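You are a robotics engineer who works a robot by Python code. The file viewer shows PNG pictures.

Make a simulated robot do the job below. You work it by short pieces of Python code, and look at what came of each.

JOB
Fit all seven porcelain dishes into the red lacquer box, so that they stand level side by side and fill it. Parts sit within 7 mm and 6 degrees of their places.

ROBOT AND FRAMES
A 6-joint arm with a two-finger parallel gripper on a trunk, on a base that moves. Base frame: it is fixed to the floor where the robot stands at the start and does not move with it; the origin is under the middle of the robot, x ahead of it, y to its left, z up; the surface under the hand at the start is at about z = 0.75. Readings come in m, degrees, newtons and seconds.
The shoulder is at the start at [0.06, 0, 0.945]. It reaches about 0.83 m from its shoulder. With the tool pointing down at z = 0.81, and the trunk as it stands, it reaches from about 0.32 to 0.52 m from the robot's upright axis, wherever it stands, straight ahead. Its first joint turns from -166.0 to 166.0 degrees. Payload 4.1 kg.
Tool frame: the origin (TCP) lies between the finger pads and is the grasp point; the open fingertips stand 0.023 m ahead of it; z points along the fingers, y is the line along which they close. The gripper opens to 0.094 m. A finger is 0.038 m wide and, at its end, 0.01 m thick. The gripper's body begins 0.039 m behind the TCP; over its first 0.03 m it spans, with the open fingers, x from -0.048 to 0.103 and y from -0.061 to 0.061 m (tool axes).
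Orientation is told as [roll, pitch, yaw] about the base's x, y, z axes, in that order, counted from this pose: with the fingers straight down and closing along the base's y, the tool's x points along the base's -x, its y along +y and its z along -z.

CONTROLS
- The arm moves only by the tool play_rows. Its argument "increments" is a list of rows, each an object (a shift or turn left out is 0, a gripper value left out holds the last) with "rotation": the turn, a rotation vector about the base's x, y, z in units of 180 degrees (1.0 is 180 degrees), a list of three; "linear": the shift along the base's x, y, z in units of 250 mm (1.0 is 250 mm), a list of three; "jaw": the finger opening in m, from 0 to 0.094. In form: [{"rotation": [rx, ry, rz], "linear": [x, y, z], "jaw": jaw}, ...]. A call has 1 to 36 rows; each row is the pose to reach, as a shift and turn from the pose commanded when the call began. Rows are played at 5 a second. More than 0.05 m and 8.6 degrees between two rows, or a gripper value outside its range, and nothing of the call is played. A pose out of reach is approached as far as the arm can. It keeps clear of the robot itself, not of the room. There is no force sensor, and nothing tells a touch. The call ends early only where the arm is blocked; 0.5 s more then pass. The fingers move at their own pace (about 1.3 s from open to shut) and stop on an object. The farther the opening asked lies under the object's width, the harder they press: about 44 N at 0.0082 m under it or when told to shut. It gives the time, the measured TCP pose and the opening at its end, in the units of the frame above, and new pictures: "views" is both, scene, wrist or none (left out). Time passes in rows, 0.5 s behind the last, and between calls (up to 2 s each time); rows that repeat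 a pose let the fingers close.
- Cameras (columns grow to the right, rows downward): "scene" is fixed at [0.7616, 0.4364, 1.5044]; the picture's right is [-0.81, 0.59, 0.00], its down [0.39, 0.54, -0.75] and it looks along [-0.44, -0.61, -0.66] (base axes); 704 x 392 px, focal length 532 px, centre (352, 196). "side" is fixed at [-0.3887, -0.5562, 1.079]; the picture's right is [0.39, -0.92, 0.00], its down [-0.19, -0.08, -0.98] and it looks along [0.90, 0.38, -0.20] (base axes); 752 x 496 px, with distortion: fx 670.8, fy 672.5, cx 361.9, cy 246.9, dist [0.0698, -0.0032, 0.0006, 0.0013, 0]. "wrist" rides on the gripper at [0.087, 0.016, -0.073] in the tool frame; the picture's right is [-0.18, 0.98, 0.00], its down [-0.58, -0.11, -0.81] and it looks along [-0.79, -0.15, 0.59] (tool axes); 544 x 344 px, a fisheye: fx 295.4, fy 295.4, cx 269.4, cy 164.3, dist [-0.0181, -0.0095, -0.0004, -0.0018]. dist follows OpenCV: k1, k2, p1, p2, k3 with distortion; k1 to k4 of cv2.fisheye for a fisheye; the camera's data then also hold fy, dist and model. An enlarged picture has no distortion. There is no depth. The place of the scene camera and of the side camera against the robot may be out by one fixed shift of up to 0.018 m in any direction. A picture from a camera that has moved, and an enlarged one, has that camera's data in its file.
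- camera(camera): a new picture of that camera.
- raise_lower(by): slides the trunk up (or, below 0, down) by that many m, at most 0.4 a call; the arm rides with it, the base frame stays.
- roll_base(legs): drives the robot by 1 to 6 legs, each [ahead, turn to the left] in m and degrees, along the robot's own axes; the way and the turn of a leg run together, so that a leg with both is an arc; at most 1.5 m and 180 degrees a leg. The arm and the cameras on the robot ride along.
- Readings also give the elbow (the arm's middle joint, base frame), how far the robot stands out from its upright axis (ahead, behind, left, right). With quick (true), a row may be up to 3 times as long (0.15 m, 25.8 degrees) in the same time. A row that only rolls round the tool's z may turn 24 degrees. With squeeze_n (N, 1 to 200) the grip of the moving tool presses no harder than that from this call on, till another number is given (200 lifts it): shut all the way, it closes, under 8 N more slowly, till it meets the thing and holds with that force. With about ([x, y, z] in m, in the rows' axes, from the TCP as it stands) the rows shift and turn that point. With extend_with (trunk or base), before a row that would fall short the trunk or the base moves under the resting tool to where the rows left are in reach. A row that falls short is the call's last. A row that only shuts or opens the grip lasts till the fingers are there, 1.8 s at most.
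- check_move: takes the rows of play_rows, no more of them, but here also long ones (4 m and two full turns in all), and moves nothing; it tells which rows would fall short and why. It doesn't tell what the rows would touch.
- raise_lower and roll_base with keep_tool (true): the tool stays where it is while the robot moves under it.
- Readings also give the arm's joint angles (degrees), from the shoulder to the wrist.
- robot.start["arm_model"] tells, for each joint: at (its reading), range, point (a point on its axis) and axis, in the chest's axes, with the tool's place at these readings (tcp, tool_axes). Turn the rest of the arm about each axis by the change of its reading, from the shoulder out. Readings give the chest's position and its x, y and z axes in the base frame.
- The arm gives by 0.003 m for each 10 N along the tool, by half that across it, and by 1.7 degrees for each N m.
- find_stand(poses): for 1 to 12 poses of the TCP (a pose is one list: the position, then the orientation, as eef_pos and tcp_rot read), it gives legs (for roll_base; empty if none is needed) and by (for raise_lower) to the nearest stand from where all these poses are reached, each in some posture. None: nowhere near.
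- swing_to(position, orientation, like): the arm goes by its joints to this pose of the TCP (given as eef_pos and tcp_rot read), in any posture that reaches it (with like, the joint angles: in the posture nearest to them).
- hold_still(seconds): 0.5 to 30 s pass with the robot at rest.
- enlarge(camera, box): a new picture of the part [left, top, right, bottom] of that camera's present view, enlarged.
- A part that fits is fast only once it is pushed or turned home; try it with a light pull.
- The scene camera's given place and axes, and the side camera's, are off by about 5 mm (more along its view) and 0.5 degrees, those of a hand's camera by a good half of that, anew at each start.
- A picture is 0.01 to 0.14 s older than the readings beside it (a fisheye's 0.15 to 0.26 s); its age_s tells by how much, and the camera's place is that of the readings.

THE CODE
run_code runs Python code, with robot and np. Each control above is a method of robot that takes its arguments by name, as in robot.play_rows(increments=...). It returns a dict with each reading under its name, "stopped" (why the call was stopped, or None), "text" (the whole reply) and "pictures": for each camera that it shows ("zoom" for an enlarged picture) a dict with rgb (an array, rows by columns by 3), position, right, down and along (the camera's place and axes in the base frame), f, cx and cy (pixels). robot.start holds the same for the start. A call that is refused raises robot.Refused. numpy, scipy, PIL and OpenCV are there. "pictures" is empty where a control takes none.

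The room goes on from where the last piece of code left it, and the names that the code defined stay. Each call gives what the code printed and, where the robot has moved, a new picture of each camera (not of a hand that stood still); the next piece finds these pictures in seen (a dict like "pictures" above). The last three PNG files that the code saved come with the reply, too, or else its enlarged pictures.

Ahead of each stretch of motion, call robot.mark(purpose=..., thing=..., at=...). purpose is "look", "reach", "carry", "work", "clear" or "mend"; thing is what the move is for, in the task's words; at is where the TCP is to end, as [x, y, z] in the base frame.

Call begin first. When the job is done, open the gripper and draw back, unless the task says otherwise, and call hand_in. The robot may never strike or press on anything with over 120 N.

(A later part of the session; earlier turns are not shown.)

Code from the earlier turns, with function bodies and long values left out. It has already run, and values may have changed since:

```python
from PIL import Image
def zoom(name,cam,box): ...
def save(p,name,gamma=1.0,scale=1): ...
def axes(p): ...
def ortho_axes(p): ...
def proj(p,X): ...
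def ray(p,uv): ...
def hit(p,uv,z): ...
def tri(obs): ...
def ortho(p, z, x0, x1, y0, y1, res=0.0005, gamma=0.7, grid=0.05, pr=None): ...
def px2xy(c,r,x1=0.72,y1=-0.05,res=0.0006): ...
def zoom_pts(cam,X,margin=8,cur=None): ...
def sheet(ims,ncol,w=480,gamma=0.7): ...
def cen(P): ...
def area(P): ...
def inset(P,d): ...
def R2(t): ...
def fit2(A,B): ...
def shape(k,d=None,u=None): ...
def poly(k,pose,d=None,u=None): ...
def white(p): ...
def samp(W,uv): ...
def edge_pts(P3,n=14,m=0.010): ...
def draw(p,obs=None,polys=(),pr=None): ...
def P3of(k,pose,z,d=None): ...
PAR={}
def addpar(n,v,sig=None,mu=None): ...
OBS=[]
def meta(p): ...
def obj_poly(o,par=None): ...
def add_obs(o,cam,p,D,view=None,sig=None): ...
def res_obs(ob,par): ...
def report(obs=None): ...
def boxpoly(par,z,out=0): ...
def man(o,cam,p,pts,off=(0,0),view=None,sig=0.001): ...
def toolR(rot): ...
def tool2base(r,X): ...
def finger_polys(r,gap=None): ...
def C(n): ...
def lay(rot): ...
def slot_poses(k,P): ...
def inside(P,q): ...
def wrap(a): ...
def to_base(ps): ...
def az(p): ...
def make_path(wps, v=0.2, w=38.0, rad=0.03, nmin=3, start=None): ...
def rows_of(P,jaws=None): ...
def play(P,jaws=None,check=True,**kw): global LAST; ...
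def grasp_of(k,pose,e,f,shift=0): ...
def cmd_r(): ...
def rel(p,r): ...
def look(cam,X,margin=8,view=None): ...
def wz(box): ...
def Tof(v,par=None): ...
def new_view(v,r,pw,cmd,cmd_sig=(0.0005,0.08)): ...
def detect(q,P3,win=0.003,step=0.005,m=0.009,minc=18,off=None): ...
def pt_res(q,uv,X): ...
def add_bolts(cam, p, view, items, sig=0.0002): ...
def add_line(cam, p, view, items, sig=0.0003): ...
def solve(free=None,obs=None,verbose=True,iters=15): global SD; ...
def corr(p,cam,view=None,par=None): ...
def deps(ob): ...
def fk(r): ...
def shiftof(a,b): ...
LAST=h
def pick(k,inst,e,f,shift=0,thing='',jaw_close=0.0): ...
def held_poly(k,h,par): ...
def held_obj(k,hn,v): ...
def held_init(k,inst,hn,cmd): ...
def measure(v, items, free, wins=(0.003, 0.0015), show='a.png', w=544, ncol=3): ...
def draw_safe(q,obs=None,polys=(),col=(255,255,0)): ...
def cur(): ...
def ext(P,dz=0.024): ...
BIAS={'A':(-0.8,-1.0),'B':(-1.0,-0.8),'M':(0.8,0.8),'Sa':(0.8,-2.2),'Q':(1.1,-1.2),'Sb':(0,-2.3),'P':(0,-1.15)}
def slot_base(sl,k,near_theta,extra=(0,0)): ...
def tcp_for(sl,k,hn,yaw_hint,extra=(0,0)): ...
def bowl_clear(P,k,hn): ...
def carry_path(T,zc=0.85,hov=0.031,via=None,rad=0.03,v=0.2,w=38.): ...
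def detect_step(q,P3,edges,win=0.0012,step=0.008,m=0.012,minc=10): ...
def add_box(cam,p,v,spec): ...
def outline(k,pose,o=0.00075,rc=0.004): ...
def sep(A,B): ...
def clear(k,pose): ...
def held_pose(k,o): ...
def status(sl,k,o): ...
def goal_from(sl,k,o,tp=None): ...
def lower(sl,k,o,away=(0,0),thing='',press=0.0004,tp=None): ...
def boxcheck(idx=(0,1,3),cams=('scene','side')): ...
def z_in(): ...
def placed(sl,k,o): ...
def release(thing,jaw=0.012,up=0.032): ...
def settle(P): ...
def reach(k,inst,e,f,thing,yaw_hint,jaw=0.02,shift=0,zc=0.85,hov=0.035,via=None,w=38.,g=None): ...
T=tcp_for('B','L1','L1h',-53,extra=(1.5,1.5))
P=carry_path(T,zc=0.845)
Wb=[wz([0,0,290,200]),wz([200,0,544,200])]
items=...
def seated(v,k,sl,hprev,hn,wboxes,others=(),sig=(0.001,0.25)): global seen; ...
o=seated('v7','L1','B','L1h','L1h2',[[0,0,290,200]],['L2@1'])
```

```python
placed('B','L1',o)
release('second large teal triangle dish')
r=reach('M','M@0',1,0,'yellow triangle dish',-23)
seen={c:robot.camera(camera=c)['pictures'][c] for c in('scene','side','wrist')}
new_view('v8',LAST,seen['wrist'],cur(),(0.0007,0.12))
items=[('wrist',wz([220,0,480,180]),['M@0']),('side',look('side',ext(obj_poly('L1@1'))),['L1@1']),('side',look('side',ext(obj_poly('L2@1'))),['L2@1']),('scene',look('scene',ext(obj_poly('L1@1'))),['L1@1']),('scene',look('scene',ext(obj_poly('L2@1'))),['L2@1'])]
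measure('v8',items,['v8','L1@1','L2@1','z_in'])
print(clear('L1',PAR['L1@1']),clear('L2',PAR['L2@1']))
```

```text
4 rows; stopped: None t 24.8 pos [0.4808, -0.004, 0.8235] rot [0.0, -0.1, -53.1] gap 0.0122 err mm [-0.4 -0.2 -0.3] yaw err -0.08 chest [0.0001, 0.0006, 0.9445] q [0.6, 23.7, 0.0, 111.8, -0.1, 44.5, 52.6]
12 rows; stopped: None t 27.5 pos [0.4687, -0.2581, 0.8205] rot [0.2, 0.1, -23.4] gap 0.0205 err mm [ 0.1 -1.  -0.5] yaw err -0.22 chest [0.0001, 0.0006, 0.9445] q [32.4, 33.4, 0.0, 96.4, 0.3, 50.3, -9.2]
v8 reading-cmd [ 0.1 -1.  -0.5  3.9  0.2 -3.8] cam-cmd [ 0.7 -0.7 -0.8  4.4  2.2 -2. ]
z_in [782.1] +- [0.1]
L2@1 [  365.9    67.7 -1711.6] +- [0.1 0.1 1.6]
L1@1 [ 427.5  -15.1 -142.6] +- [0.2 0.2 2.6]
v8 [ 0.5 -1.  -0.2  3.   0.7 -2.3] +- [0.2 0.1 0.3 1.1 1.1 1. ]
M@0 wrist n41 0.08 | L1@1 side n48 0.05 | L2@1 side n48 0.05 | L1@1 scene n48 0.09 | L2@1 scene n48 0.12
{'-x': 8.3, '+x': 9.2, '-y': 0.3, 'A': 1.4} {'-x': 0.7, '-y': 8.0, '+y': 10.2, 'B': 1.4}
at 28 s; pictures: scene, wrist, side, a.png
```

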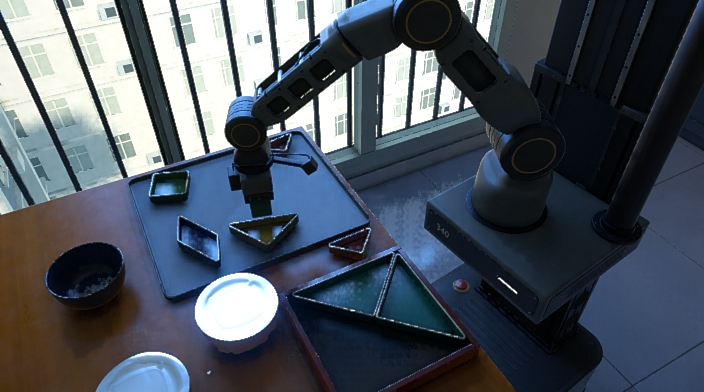

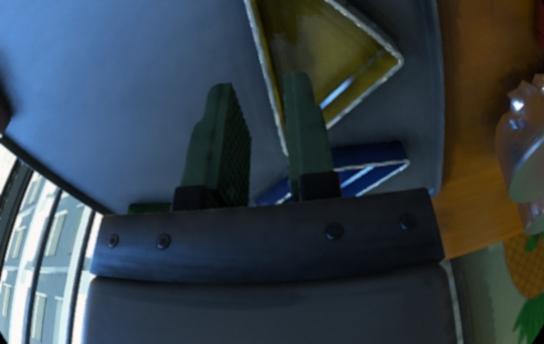

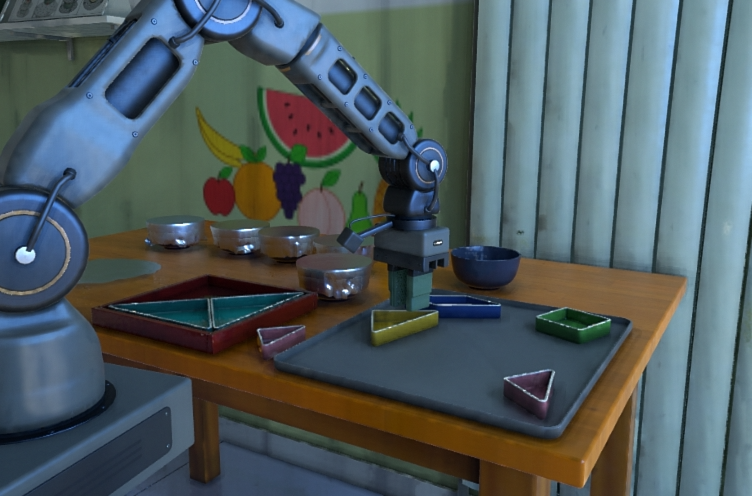

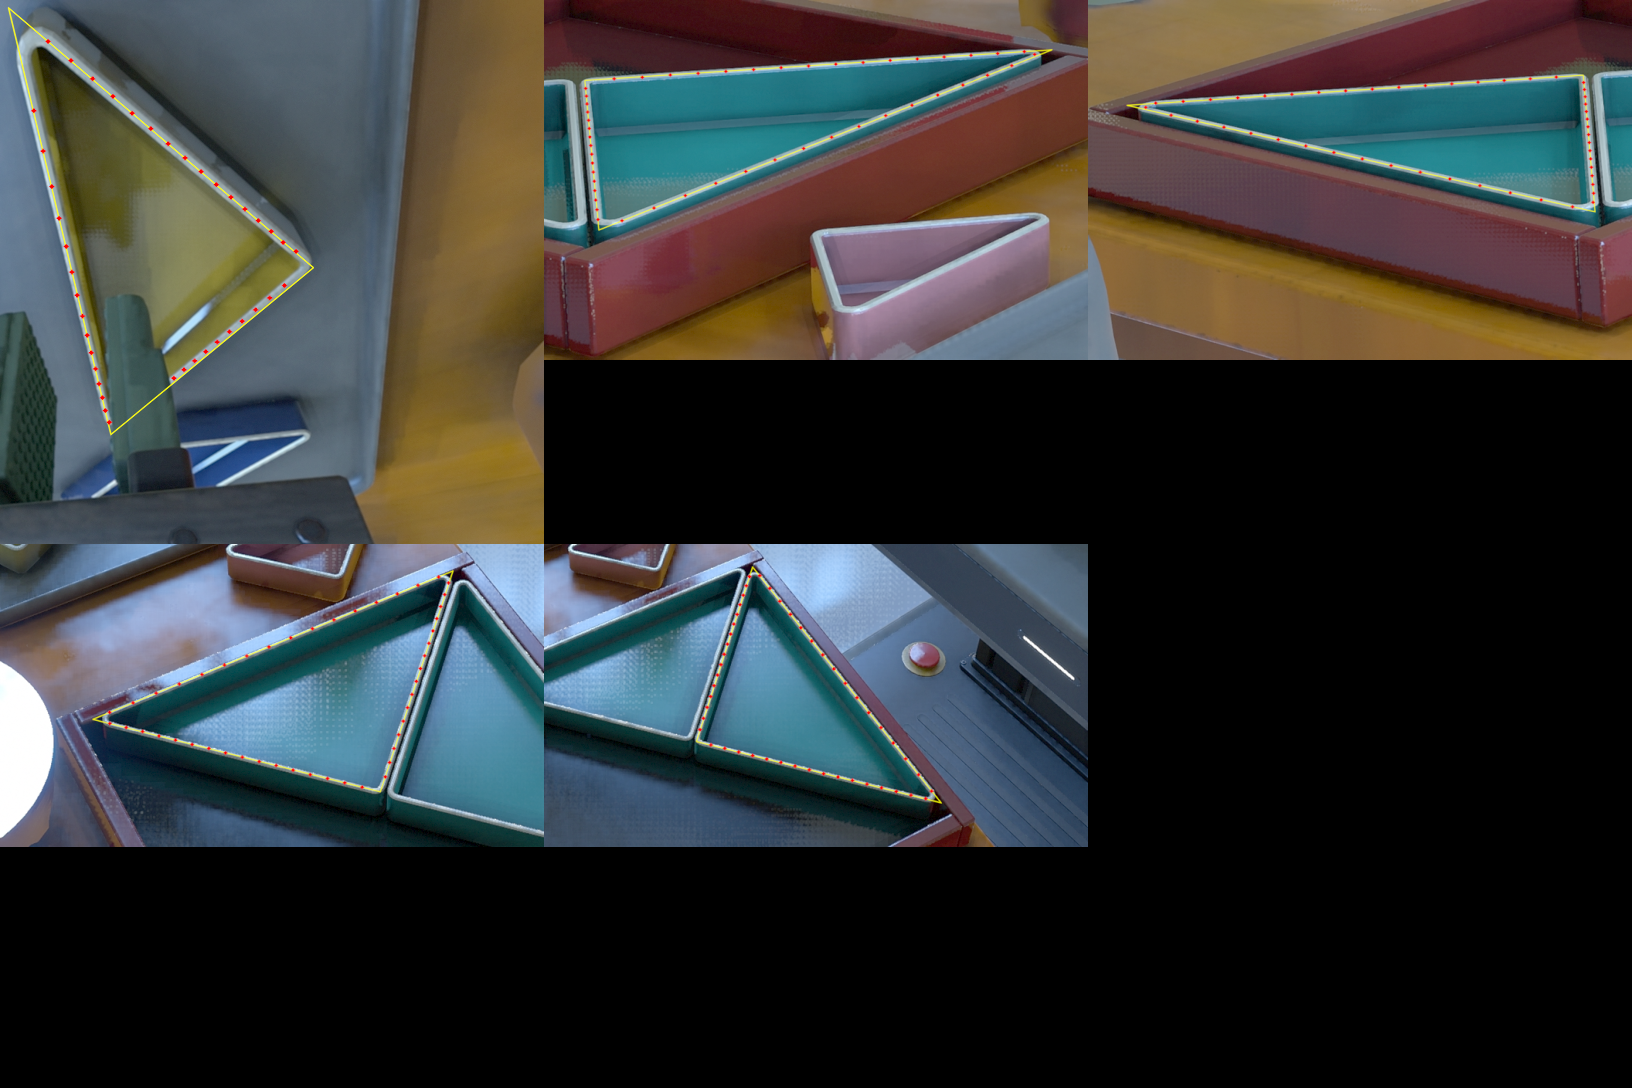

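```python
r=pick('M','M@0',1,0,thing='yellow triangle dish')
assert 0.0012<r['finger_gap']<0.0035
held_init('M','M@0','Mh',cur())
T=tcp_for('M','M','Mh',-53,extra=(-1.8,-1.8)); print(T)
P=carry_path(T,zc=0.85,via=[(0.45,-0.08,0.86,-38)],rad=[0.03,0.12,0.03]); P=np.vstack([P,P[-1]]); print(len(P),bowl_clear(P,'M','Mh'))
assert bowl_clear(P,'M','Mh')>0.01
robot.mark(purpose='carry',thing='yellow triangle dish',at=T[:3].tolist())
r=play(P)
```

```text
grasp [ 0.46859048 -0.25709531] -23.18223246582579 0.7859698187803622
7 rows; stopped: None t 29.9 pos [0.4676, -0.2577, 0.7868] rot [0.2, 0.1, -23.4] gap 0.0022 err mm [-1.  -0.6  0.8] yaw err -0.22 chest [0.0001, 0.0006, 0.9445] q [32.3, 37.0, 0.0, 97.2, 0.3, 46.0, -9.1]
[  0.5011855    0.1050589    0.79214775 -53.2053552 ]
17 0.02127405502927998
17 rows; stopped: None t 33.5 pos [0.5016, 0.1047, 0.8228] rot [-0.1, -0.1, -53.4] gap 0.002 err mm [ 0.4 -0.4 -0.3] yaw err -0.19 chest [0.0001, 0.0007, 0.9445] q [-13.5, 28.5, 0.0, 104.1, -0.2, 47.4, 67.0]
at 33 s; pictures: scene, wrist, side
```

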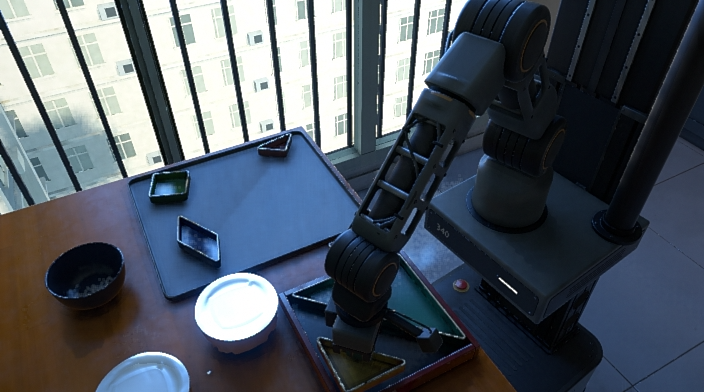

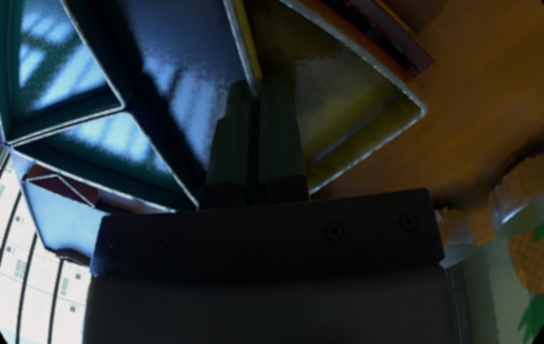

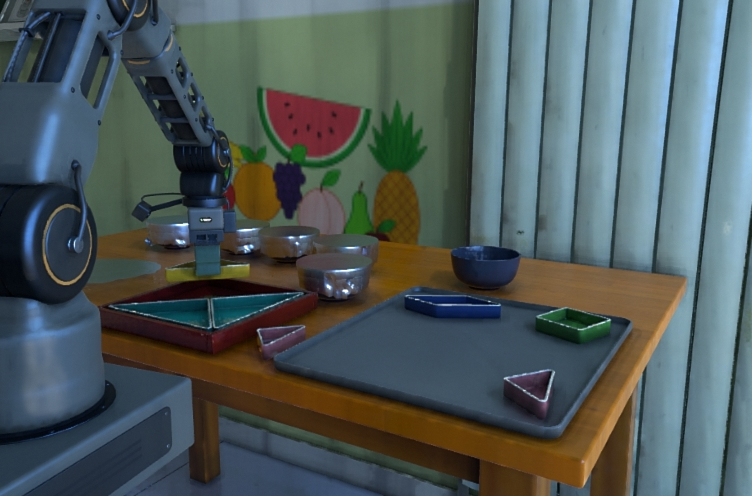

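```python
new_view('v9',LAST,seen['wrist'],cur(),(0.001,0.25))
o=held_obj('M','Mh','v9')
Wb=[wz([200,0,460,200]),wz([0,0,220,220])]
items=[('wrist',Wb[0],[o]),('wrist',Wb[1],['L1@1','L2@1']),('side',look('side',ext(obj_poly(o))),[o]),('scene',look('scene',ext(obj_poly(o))),[o])]
measure('v9',items,['v9','Mh'],ncol=2,w=640)
add_box('wrist',Wb[0],'v9',[('box_in',[2]),('box_out',[2])])
ps,zs,tp=status('M','M',o)
Image.fromarray(sheet([draw_safe(corr(p,c,'v9'),None,[obj_poly('box_in'),obj_poly('box_out')]) for c,p,_ in (items[0],items[3])],2,w=800,gamma=0.5)).save('b.png')
```

```text
v9 reading-cmd [ 0.4 -0.4 -0.3 -2.4  0.4 -3.4] cam-cmd [-0.1  1.1 -0.2 -3.2  0.8 -1.5]
Mh [ -0.7  23.4 -10.7   2.4  -0.8  -1.6] +- [0.2 0.2 0.2 5.5 2.7 3.9]
v9 [ 1.1 -0.4  0.4 -2.3  0.7  0.2] +- [0.2 0.2 0.2 1.  1.  1. ]
Mh:v9 wrist n36 0.10 | L1@1 wrist n38 0.44 | L2@1 wrist n35 0.63 | Mh:v9 side n36 0.13 | Mh:v9 scene n40 0.16
box_in [2] 10 [(2, np.float64(-0.37))]
box_out [2] 9 [(2, np.float64(-0.2))]
offset from target (box axes) mm [-1.27 -1.68] deg -0.08 corner z above seated [30.7 30.5 30.8] clear {'+x': 1.8, '+y': 2.5} at target {'+x': 0.5, '+y': 0.9}
at 33 s; pictures: a.png, b.png
```

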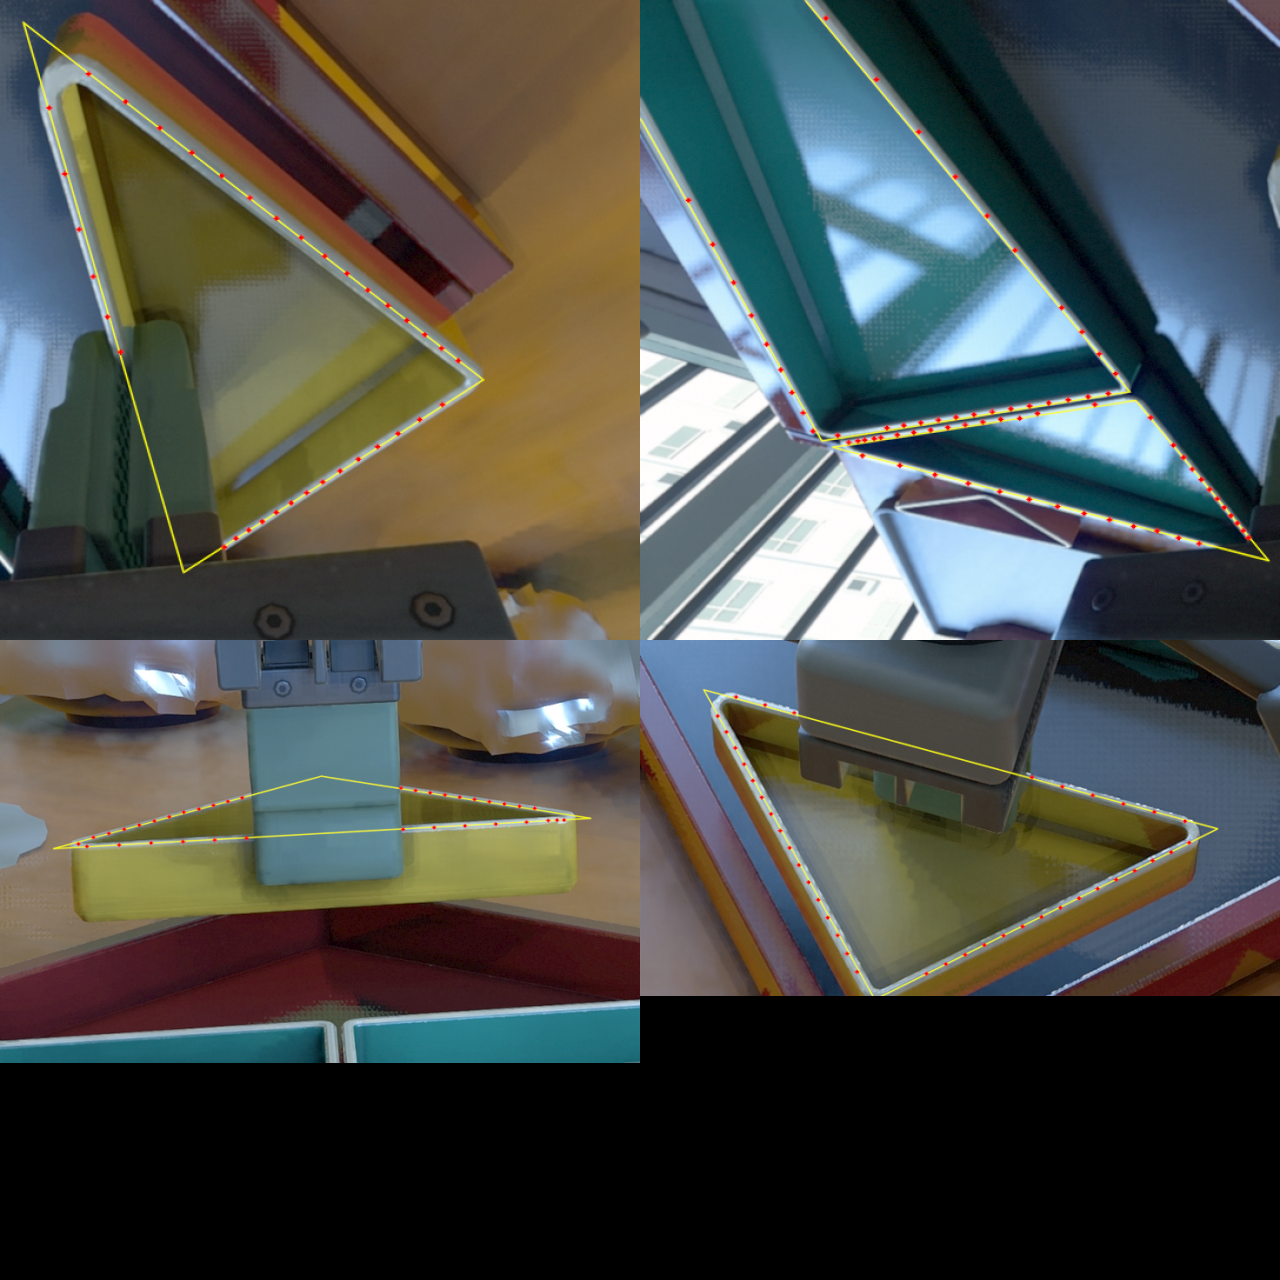

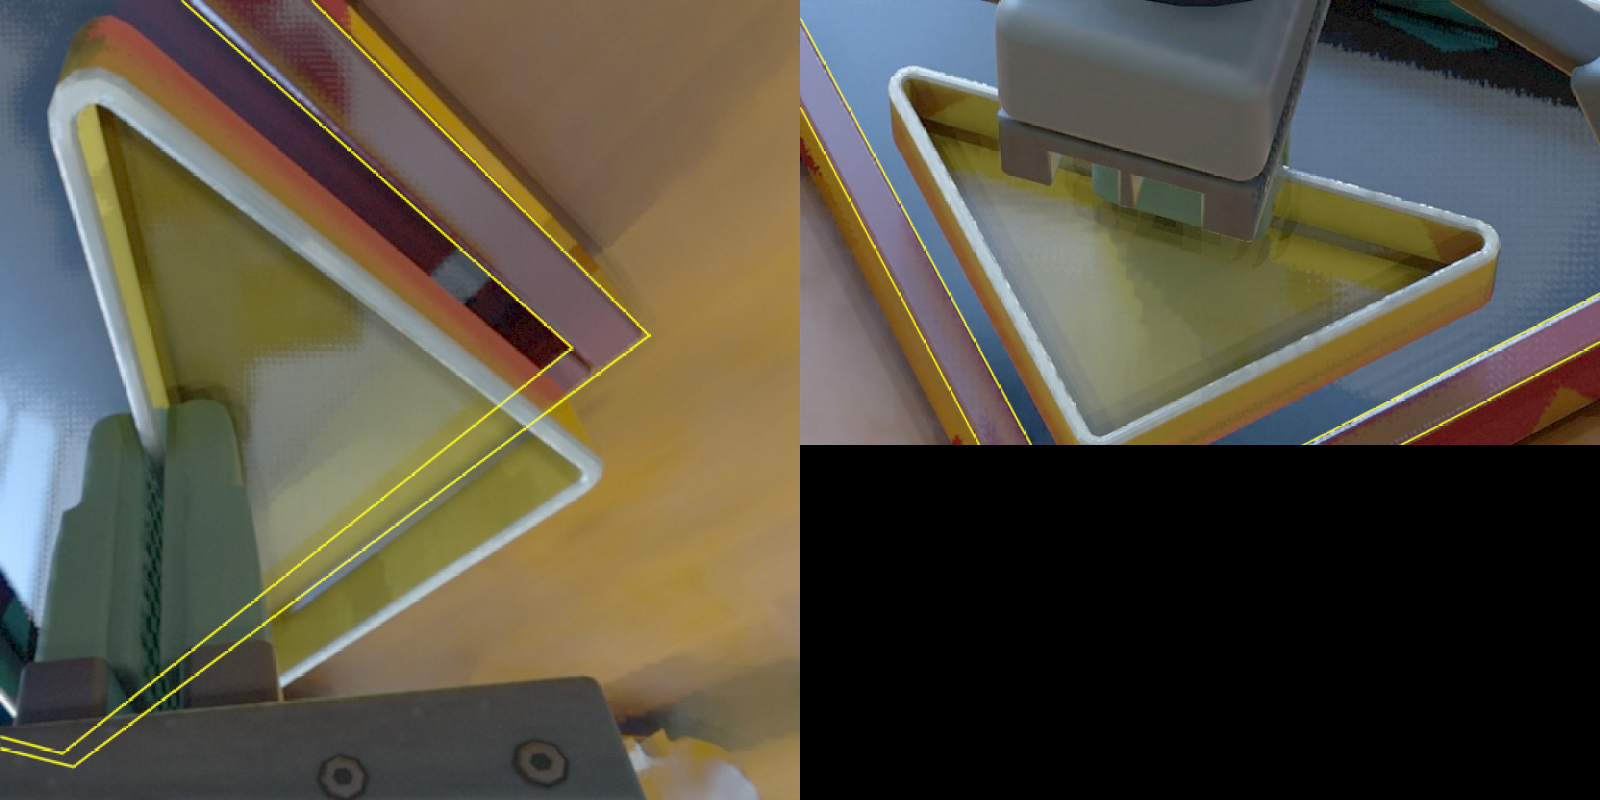

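```python
import time
OBS[:]=[ob for ob in OBS if not (ob['view'] in('v3','v4') and ob['o']=='S2@0')]
t0=time.time()
solve(verbose=['c_scene','c_side','c_wrist','u','d','box','bh','bt','z_box','z_in','z_tray','z_table','v3','v5','v6','v7','v8','v9','Mh','L1@1','L2@1'],iters=8); report(OBS[-16:]); print(time.time()-t0)
ps,zs,tp=status('M','M',o)
print(clear('L1',PAR['L1@1']),clear('L2',PAR['L2@1']))
```

```text
c_scene [ 5.9  6.2 -9.3 -8.3 -1.2  4.5] +- [1.  1.1 0.9 1.1 1.  0.8]
c_side [-4.1  3.1 -2.8 -4.  -4.2 -1.1] +- [0.9 0.5 0.7 0.5 1.  0.4]
c_wrist [ 1.8 -0.3 -3.  -1.   0.4  1.1] +- [0.1 0.2 0.2 0.9 0.9 0.7]
u [55.] +- [0.2]
d [2.4] +- [0.1]
z_tray [775.6] +- [0.3]
z_table [771.7] +- [0.3]
box [ 437.9   58.8 -140.8] +- [0.3 0.2 1.8]
bh [110.  110.4] +- [0.3 0.2]
bt [9.6] +- [0.2]
z_box [778.9] +- [0.3]
v3 [-0.3 -0.  -0.3 -6.3 -0.7  3. ] +- [0.2 0.3 0.2 1.1 1.2 1. ]
z_in [781.8] +- [0.3]
L2@1 [  365.2    68.2 -1709.6] +- [0.3 0.2 1.7]
v5 [ 0.4 -0.6  0.6 -1.4 -0.9  2. ] +- [0.2 0.2 0.2 1.  1.  0.9]
v6 [-0.3  0.4  0.4 -1.5 -2.6 -2.1] +- [0.2 0.2 0.3 1.2 1.1 1.1]
v7 [-0.2  0.   0.6 -1.8  0.8 -2.9] +- [0.2 0.2 0.3 1.2 1.1 1.1]
L1@1 [ 426.8  -14.7 -141.3] +- [0.3 0.2 2.4]
v8 [ 0.4 -0.6 -0.2  3.2  0.7 -2.3] +- [0.2 0.2 0.3 1.1 1.1 1. ]
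Mh [ -0.9  23.3 -10.6   4.4  -1.3   0.1] +- [0.3 0.2 0.3 5.5 2.8 4. ]
v9 [ 0.6 -0.   0.1 -2.4  1.2 -0.1] +- [0.2 0.3 0.2 1.1 1.  1. ]
L1h2:v7 wrist v7 0.11 | L2@1 wrist v7 0.09 | L1h2:v7 side v7 0.08 | L1h2:v7 scene v7 0.17 | M@0 wrist v8 0.11 | L1@1 side v8 0.06 | L2@1 side v8 0.06 | L1@1 scene v8 0.11 | L2@1 scene v8 0.14 | Mh:v9 wrist v9 0.09 | L1@1 wrist v9 0.26 | L2@1 wrist v9 0.33 | Mh:v9 side v9 0.11 | Mh:v9 scene v9 0.23 | box_in wrist v9 0.13 | box_out wrist v9 0.16
11.74559235572815
offset from target (box axes) mm [-1.22 -2.02] deg -0.13 corner z above seated [30.9 30.5 30.9] clear {'+x': 1.5, '+y': 2.6} at target {'+x': 0.3, '+y': 0.8}
{'-x': 7.8, '+x': 9.3, '-y': 0.1, 'A': 1.3} {'-x': 0.6, '-y': 8.0, '+y': 10.0, 'B': 1.3}
at 33 s; pictures: none, as the robot has not moved
```

```python
BIAS['M']=(0.2,0.5)
r=lower('M','M',o,away=(-1.8,-1.8),thing='yellow triangle dish',press=0.0008)
o=seated('v10','M','M','Mh','Mh2',[[200,0,460,200],[0,0,220,220]],['L1@1','L2@1'])
```

```text
goal [  0.50252909   0.10696656   0.79238722 -53.07083965] from [  0.5011855    0.1050589    0.82314775 -53.2053552 ]
10 rows; stopped: None t 35.7 pos [0.5028, 0.1058, 0.7929] rot [-0.1, 0.2, -53.0] gap 0.002 err mm [ 0.3 -1.2  1.3] yaw err 0.07 chest [0.0001, 0.0007, 0.9445] q [-13.5, 32.3, 0.0, 104.3, 0.1, 43.4, 66.4]
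v10 reading-cmd [ 0.3 -1.2  1.3  1.7  3.5  1.2] cam-cmd [0.8 0.4 2.  2.8 1.1 2.8]
v10 [-0.1  0.3  0.7  3.5  0.1 -0.8] +- [0.2 0.2 0.2 1.  1.  1. ]
Mh2 [ -0.6  23.4 -10.7   1.1  -2.7   1.7] +- [0.2 0.2 0.2 5.5 2.7 3.8]
Mh2:v10 wrist n36 0.11 | L1@1 wrist n24 0.40 | L2@1 wrist n27 0.27 | Mh2:v10 side n35 0.12 | Mh2:v10 scene n30 0.24
offset from target (box axes) mm [-0.37  0.15] deg 0.04 corner z above seated [ 0.  -0.2 -0.2] clear {'+x': 0.8, '+y': 0.5} at target {'+x': 0.5, '+y': 0.7}
at 36 s; pictures: scene, wrist, side, a.png
```

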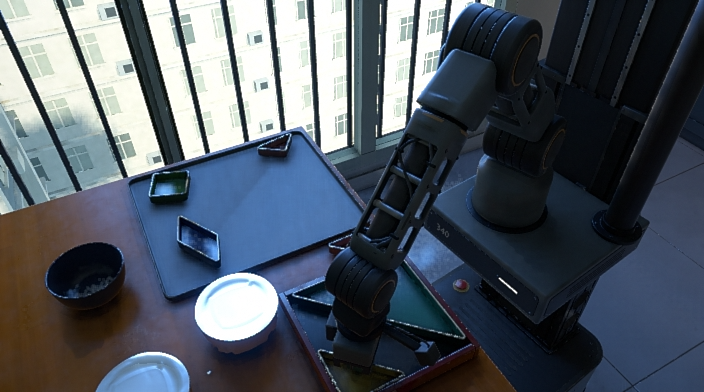

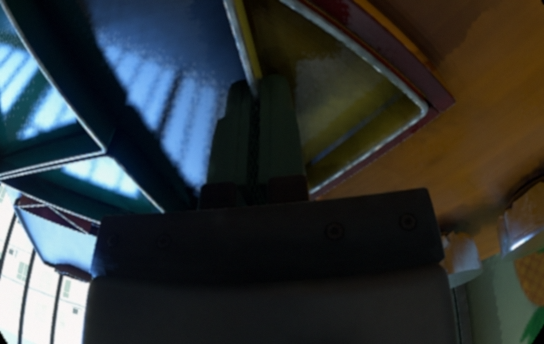

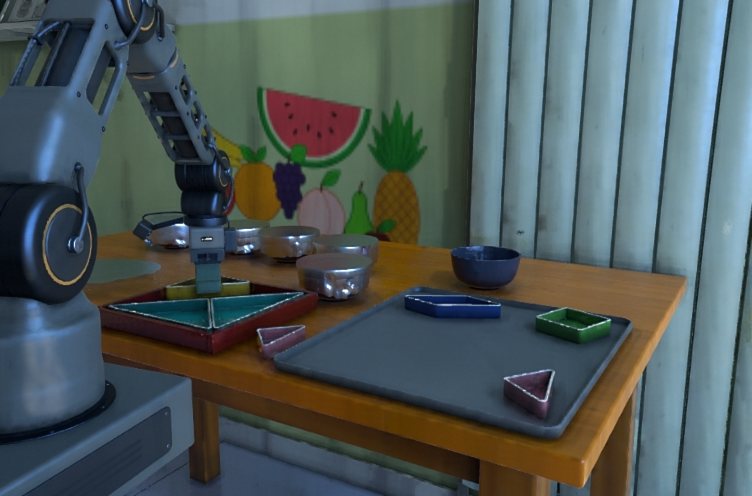

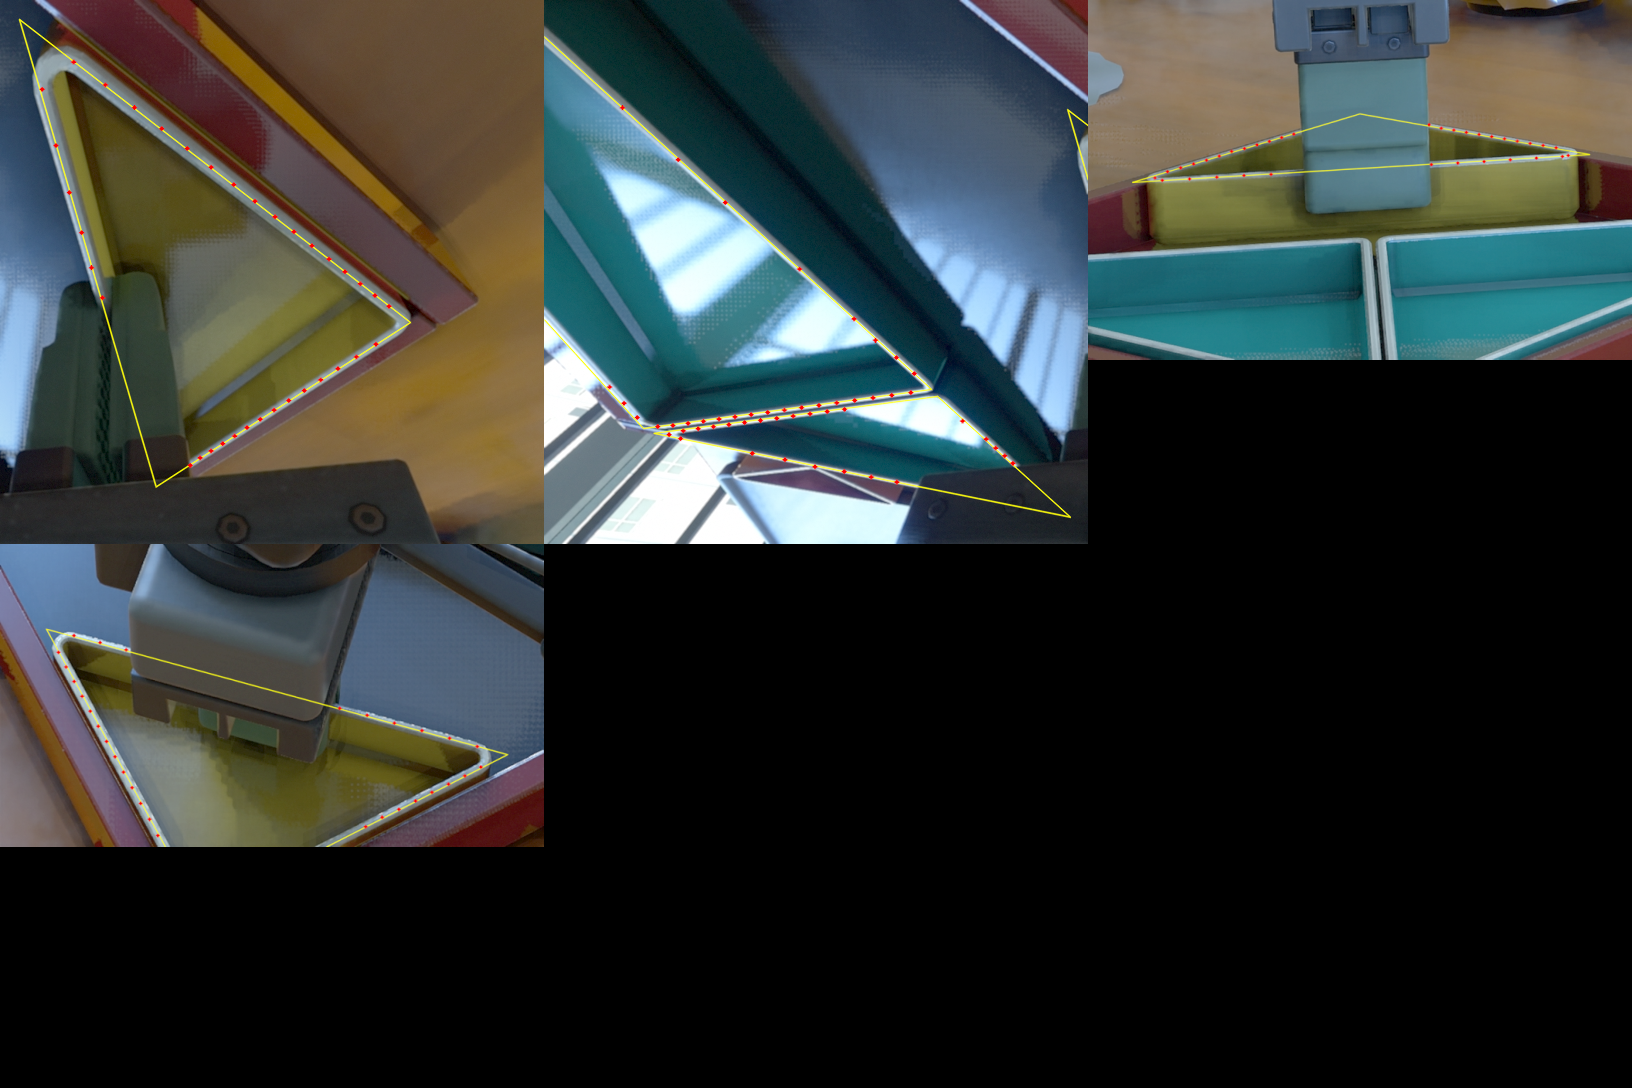

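```python
placed('M','M',o)
release('yellow triangle dish')
r=reach('S2','S2@0',2,180,'small pink triangle dish beside the box',-52,jaw=0.015,shift=0.009,hov=0.038)
seen={c:robot.camera(camera=c)['pictures'][c] for c in('scene','side','wrist')}
new_view('v11',LAST,seen['wrist'],cur(),(0.0007,0.12))
items=[('wrist',wz([130,0,320,160]),['S2@0']),('side',look('side',ext(obj_poly('M@1'))),['M@1']),('scene',look('scene',ext(obj_poly('M@1'))),['M@1'])]
measure('v11',items,['v11','M@1'])
print(clear('M',PAR['M@1']))
```

```text
4 rows; stopped: None t 37.2 pos [0.5017, 0.1065, 0.8252] rot [-0.1, 0.2, -53.0] gap 0.012 err mm [-0.8 -0.5  1.6] yaw err 0.07 chest [0.0, 0.0006, 0.9445] q [-13.5, 28.6, 0.0, 103.8, 0.1, 47.7, 66.3]
11 rows; stopped: None t 39.7 pos [0.3804, -0.0953, 0.8194] rot [-0.2, 0.1, -52.4] gap 0.0153 err mm [-0.2 -1.5 -0.3] yaw err 0.08 chest [0.0001, 0.0006, 0.9445] q [16.4, 12.2, 0.0, 130.4, -0.2, 37.5, 36.2]
v11 reading-cmd [-0.2 -1.5 -0.3 -0.7  3.8  1.3] cam-cmd [ 0.6  0.6  0.5 -0.5  3.   2.9]
M@1 [ 521.   121.3 -925.1] +- [0.3 0.3 5.9]
v11 [ 0.4  0.1 -0.2 -0.1  2.3  1.4] +- [0.2 0.2 0.3 1.  1.  1. ]
S2@0 wrist n38 0.08 | M@1 side n48 0.07 | M@1 scene n37 0.15
{'+x': 0.6, '+y': 1.0}
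at 40 s; pictures: scene, wrist, side, a.png
```

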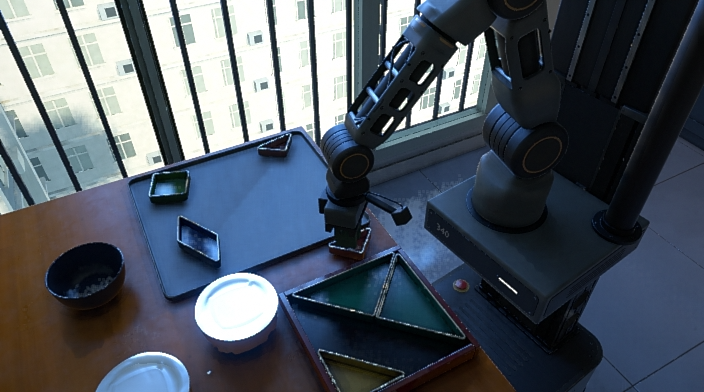

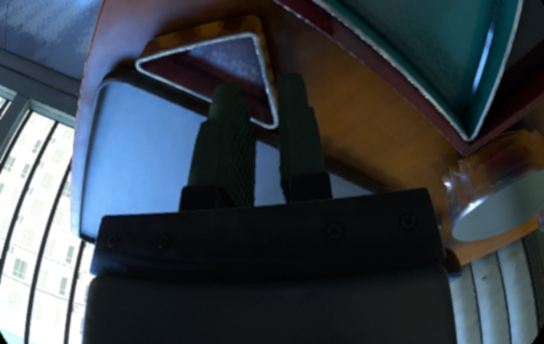

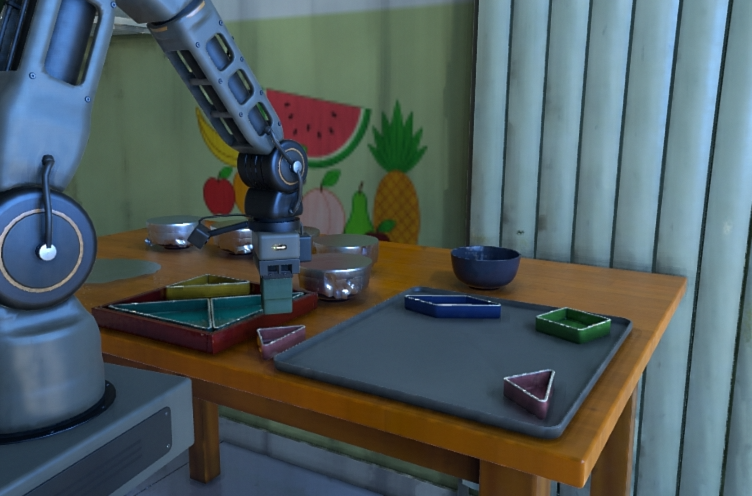

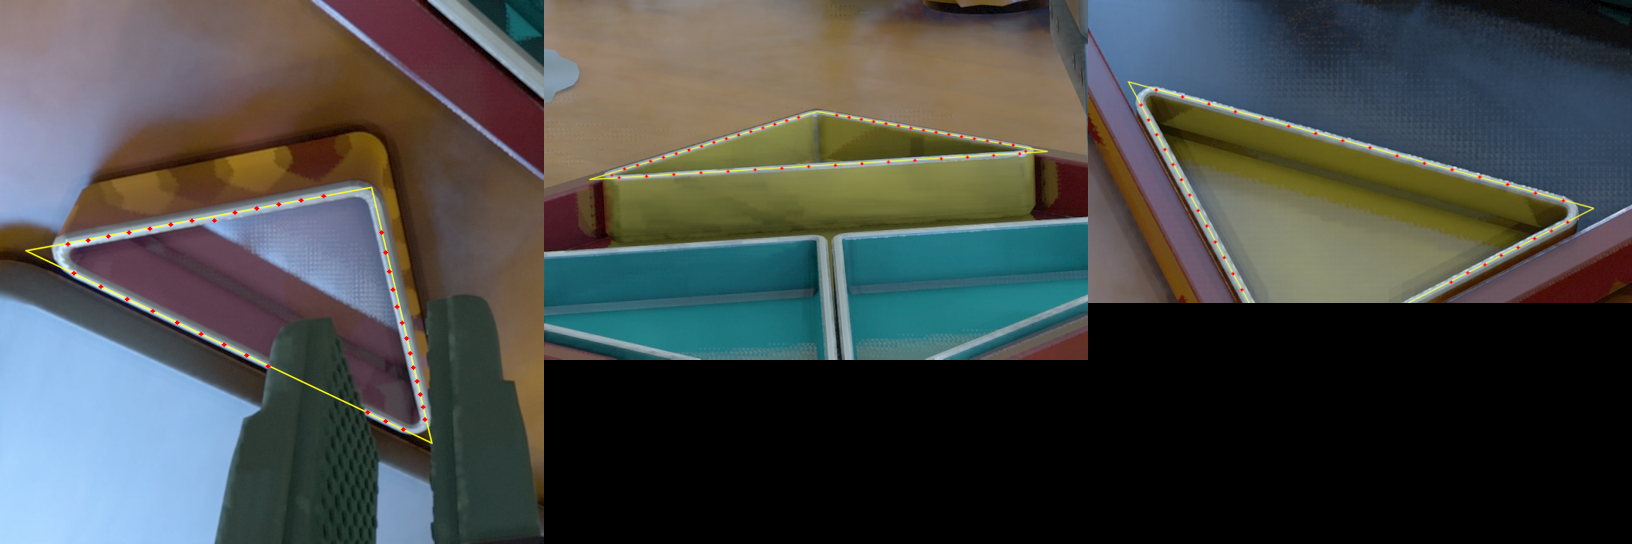

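```python
r=pick('S2','S2@0',2,180,shift=0.009,thing='small pink triangle dish beside the box')
assert 0.0012<r['finger_gap']<0.0035
held_init('S2','S2@0','S2h',cur())
T=tcp_for('Sa','S2','S2h',37,extra=(-1.5,3.5)); print(T)
P=carry_path(T,zc=0.85,rad=0.025); P=np.vstack([P,P[-1]]); print(len(P),bowl_clear(P,'S2','S2h'))
assert bowl_clear(P,'S2','S2h')>0.01
robot.mark(purpose='carry',thing='small pink triangle dish',at=T[:3].tolist())
r=play(P)
```

```text
grasp [ 0.38059122 -0.09376027] -52.47664957526416 0.7817303714372461
7 rows; stopped: None t 41.8 pos [0.3804, -0.0935, 0.7813] rot [-0.2, 0.1, -52.4] gap 0.0021 err mm [-0.2  0.3 -0.4] yaw err 0.08 chest [0.0001, 0.0006, 0.9445] q [16.3, 18.2, 0.0, 131.1, -0.2, 30.9, 36.3]
[ 0.50779411  0.0130791   0.79182302 36.93255873]
19 0.014304645504076438
19 rows; stopped: None t 45.7 pos [0.5076, 0.0133, 0.8232] rot [0.0, 0.0, 37.0] gap 0.002 err mm [-0.2  0.2  0.4] yaw err 0.07 chest [0.0001, 0.0006, 0.9445] q [-1.6, 27.8, 0.0, 105.4, 0.0, 46.8, -35.5]
at 46 s; pictures: scene, wrist, side
```

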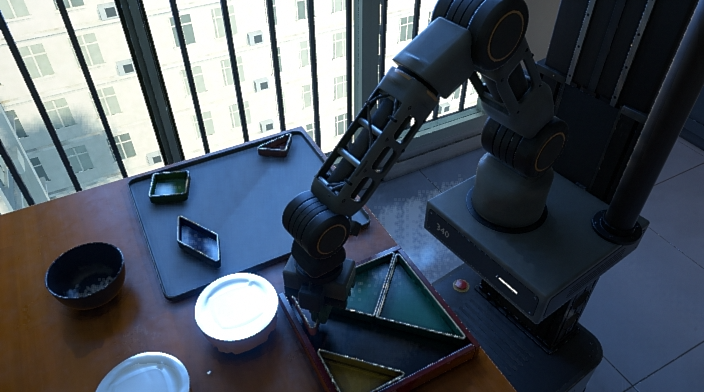

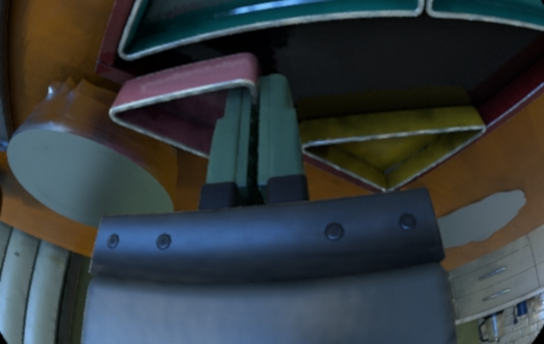

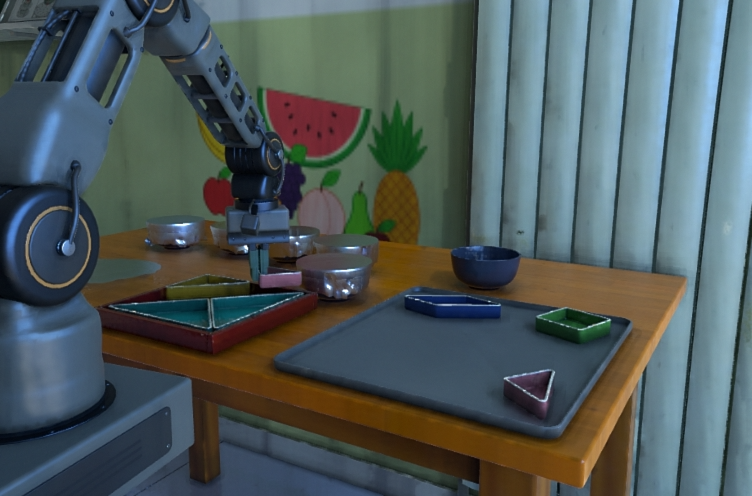

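```python
new_view('v12',LAST,seen['wrist'],cur(),(0.001,0.25))
o=held_obj('S2','S2h','v12')
Wb=[wz([60,0,300,200]),wz([0,0,220,220]),wz([300,0,544,220])]
items=[('wrist',Wb[0],[o,'L1@1']),('wrist',Wb[1],['L1@1']),('wrist',Wb[2],['M@1']),('side',look('side',ext(obj_poly(o))),[o]),('scene',look('scene',ext(obj_poly(o))),[o])]
measure('v12',items,['v12','S2h'])
ps,zs,tp=status('Sa','S2',o)
Image.fromarray(sheet([draw_safe(corr(p,c,'v12'),None,[obj_poly('box_in'),obj_poly('box_out')]) for c,p,_ in (items[0],items[2])],2,w=800,gamma=0.5)).save('b.png')
```

```text
v12 reading-cmd [-0.2  0.2  0.4  0.   0.   1.2] cam-cmd [ 0.7  0.2  0.6  0.  -0.1  5.2]
S2h [ -2.5 -24.  -10.8  -3.2 -16.9 789.6] +- [0.3 0.4 0.3 8.5 8.3 9.1]
v12 [ 0.4  0.   0.9  0.5 -0.3  2.9] +- [0.2 0.2 0.2 1.  1.1 1. ]
S2h:v12 wrist n22 0.11 | L1@1 wrist n14 0.11 | L1@1 wrist n12 0.27 | M@1 wrist n48 0.10 | S2h:v12 side n24 0.04 | S2h:v12 scene n16 0.18
offset from target (box axes) mm [-0.89  3.16] deg 0.41 corner z above seated [30.7 30.9 31.9] clear {'+x': 0.9, '-y': 10.0, 'B': 3.4} at target {'+x': 0.3, '-y': 6.8, 'B': 1.9}
at 46 s; pictures: a.png, b.png
```

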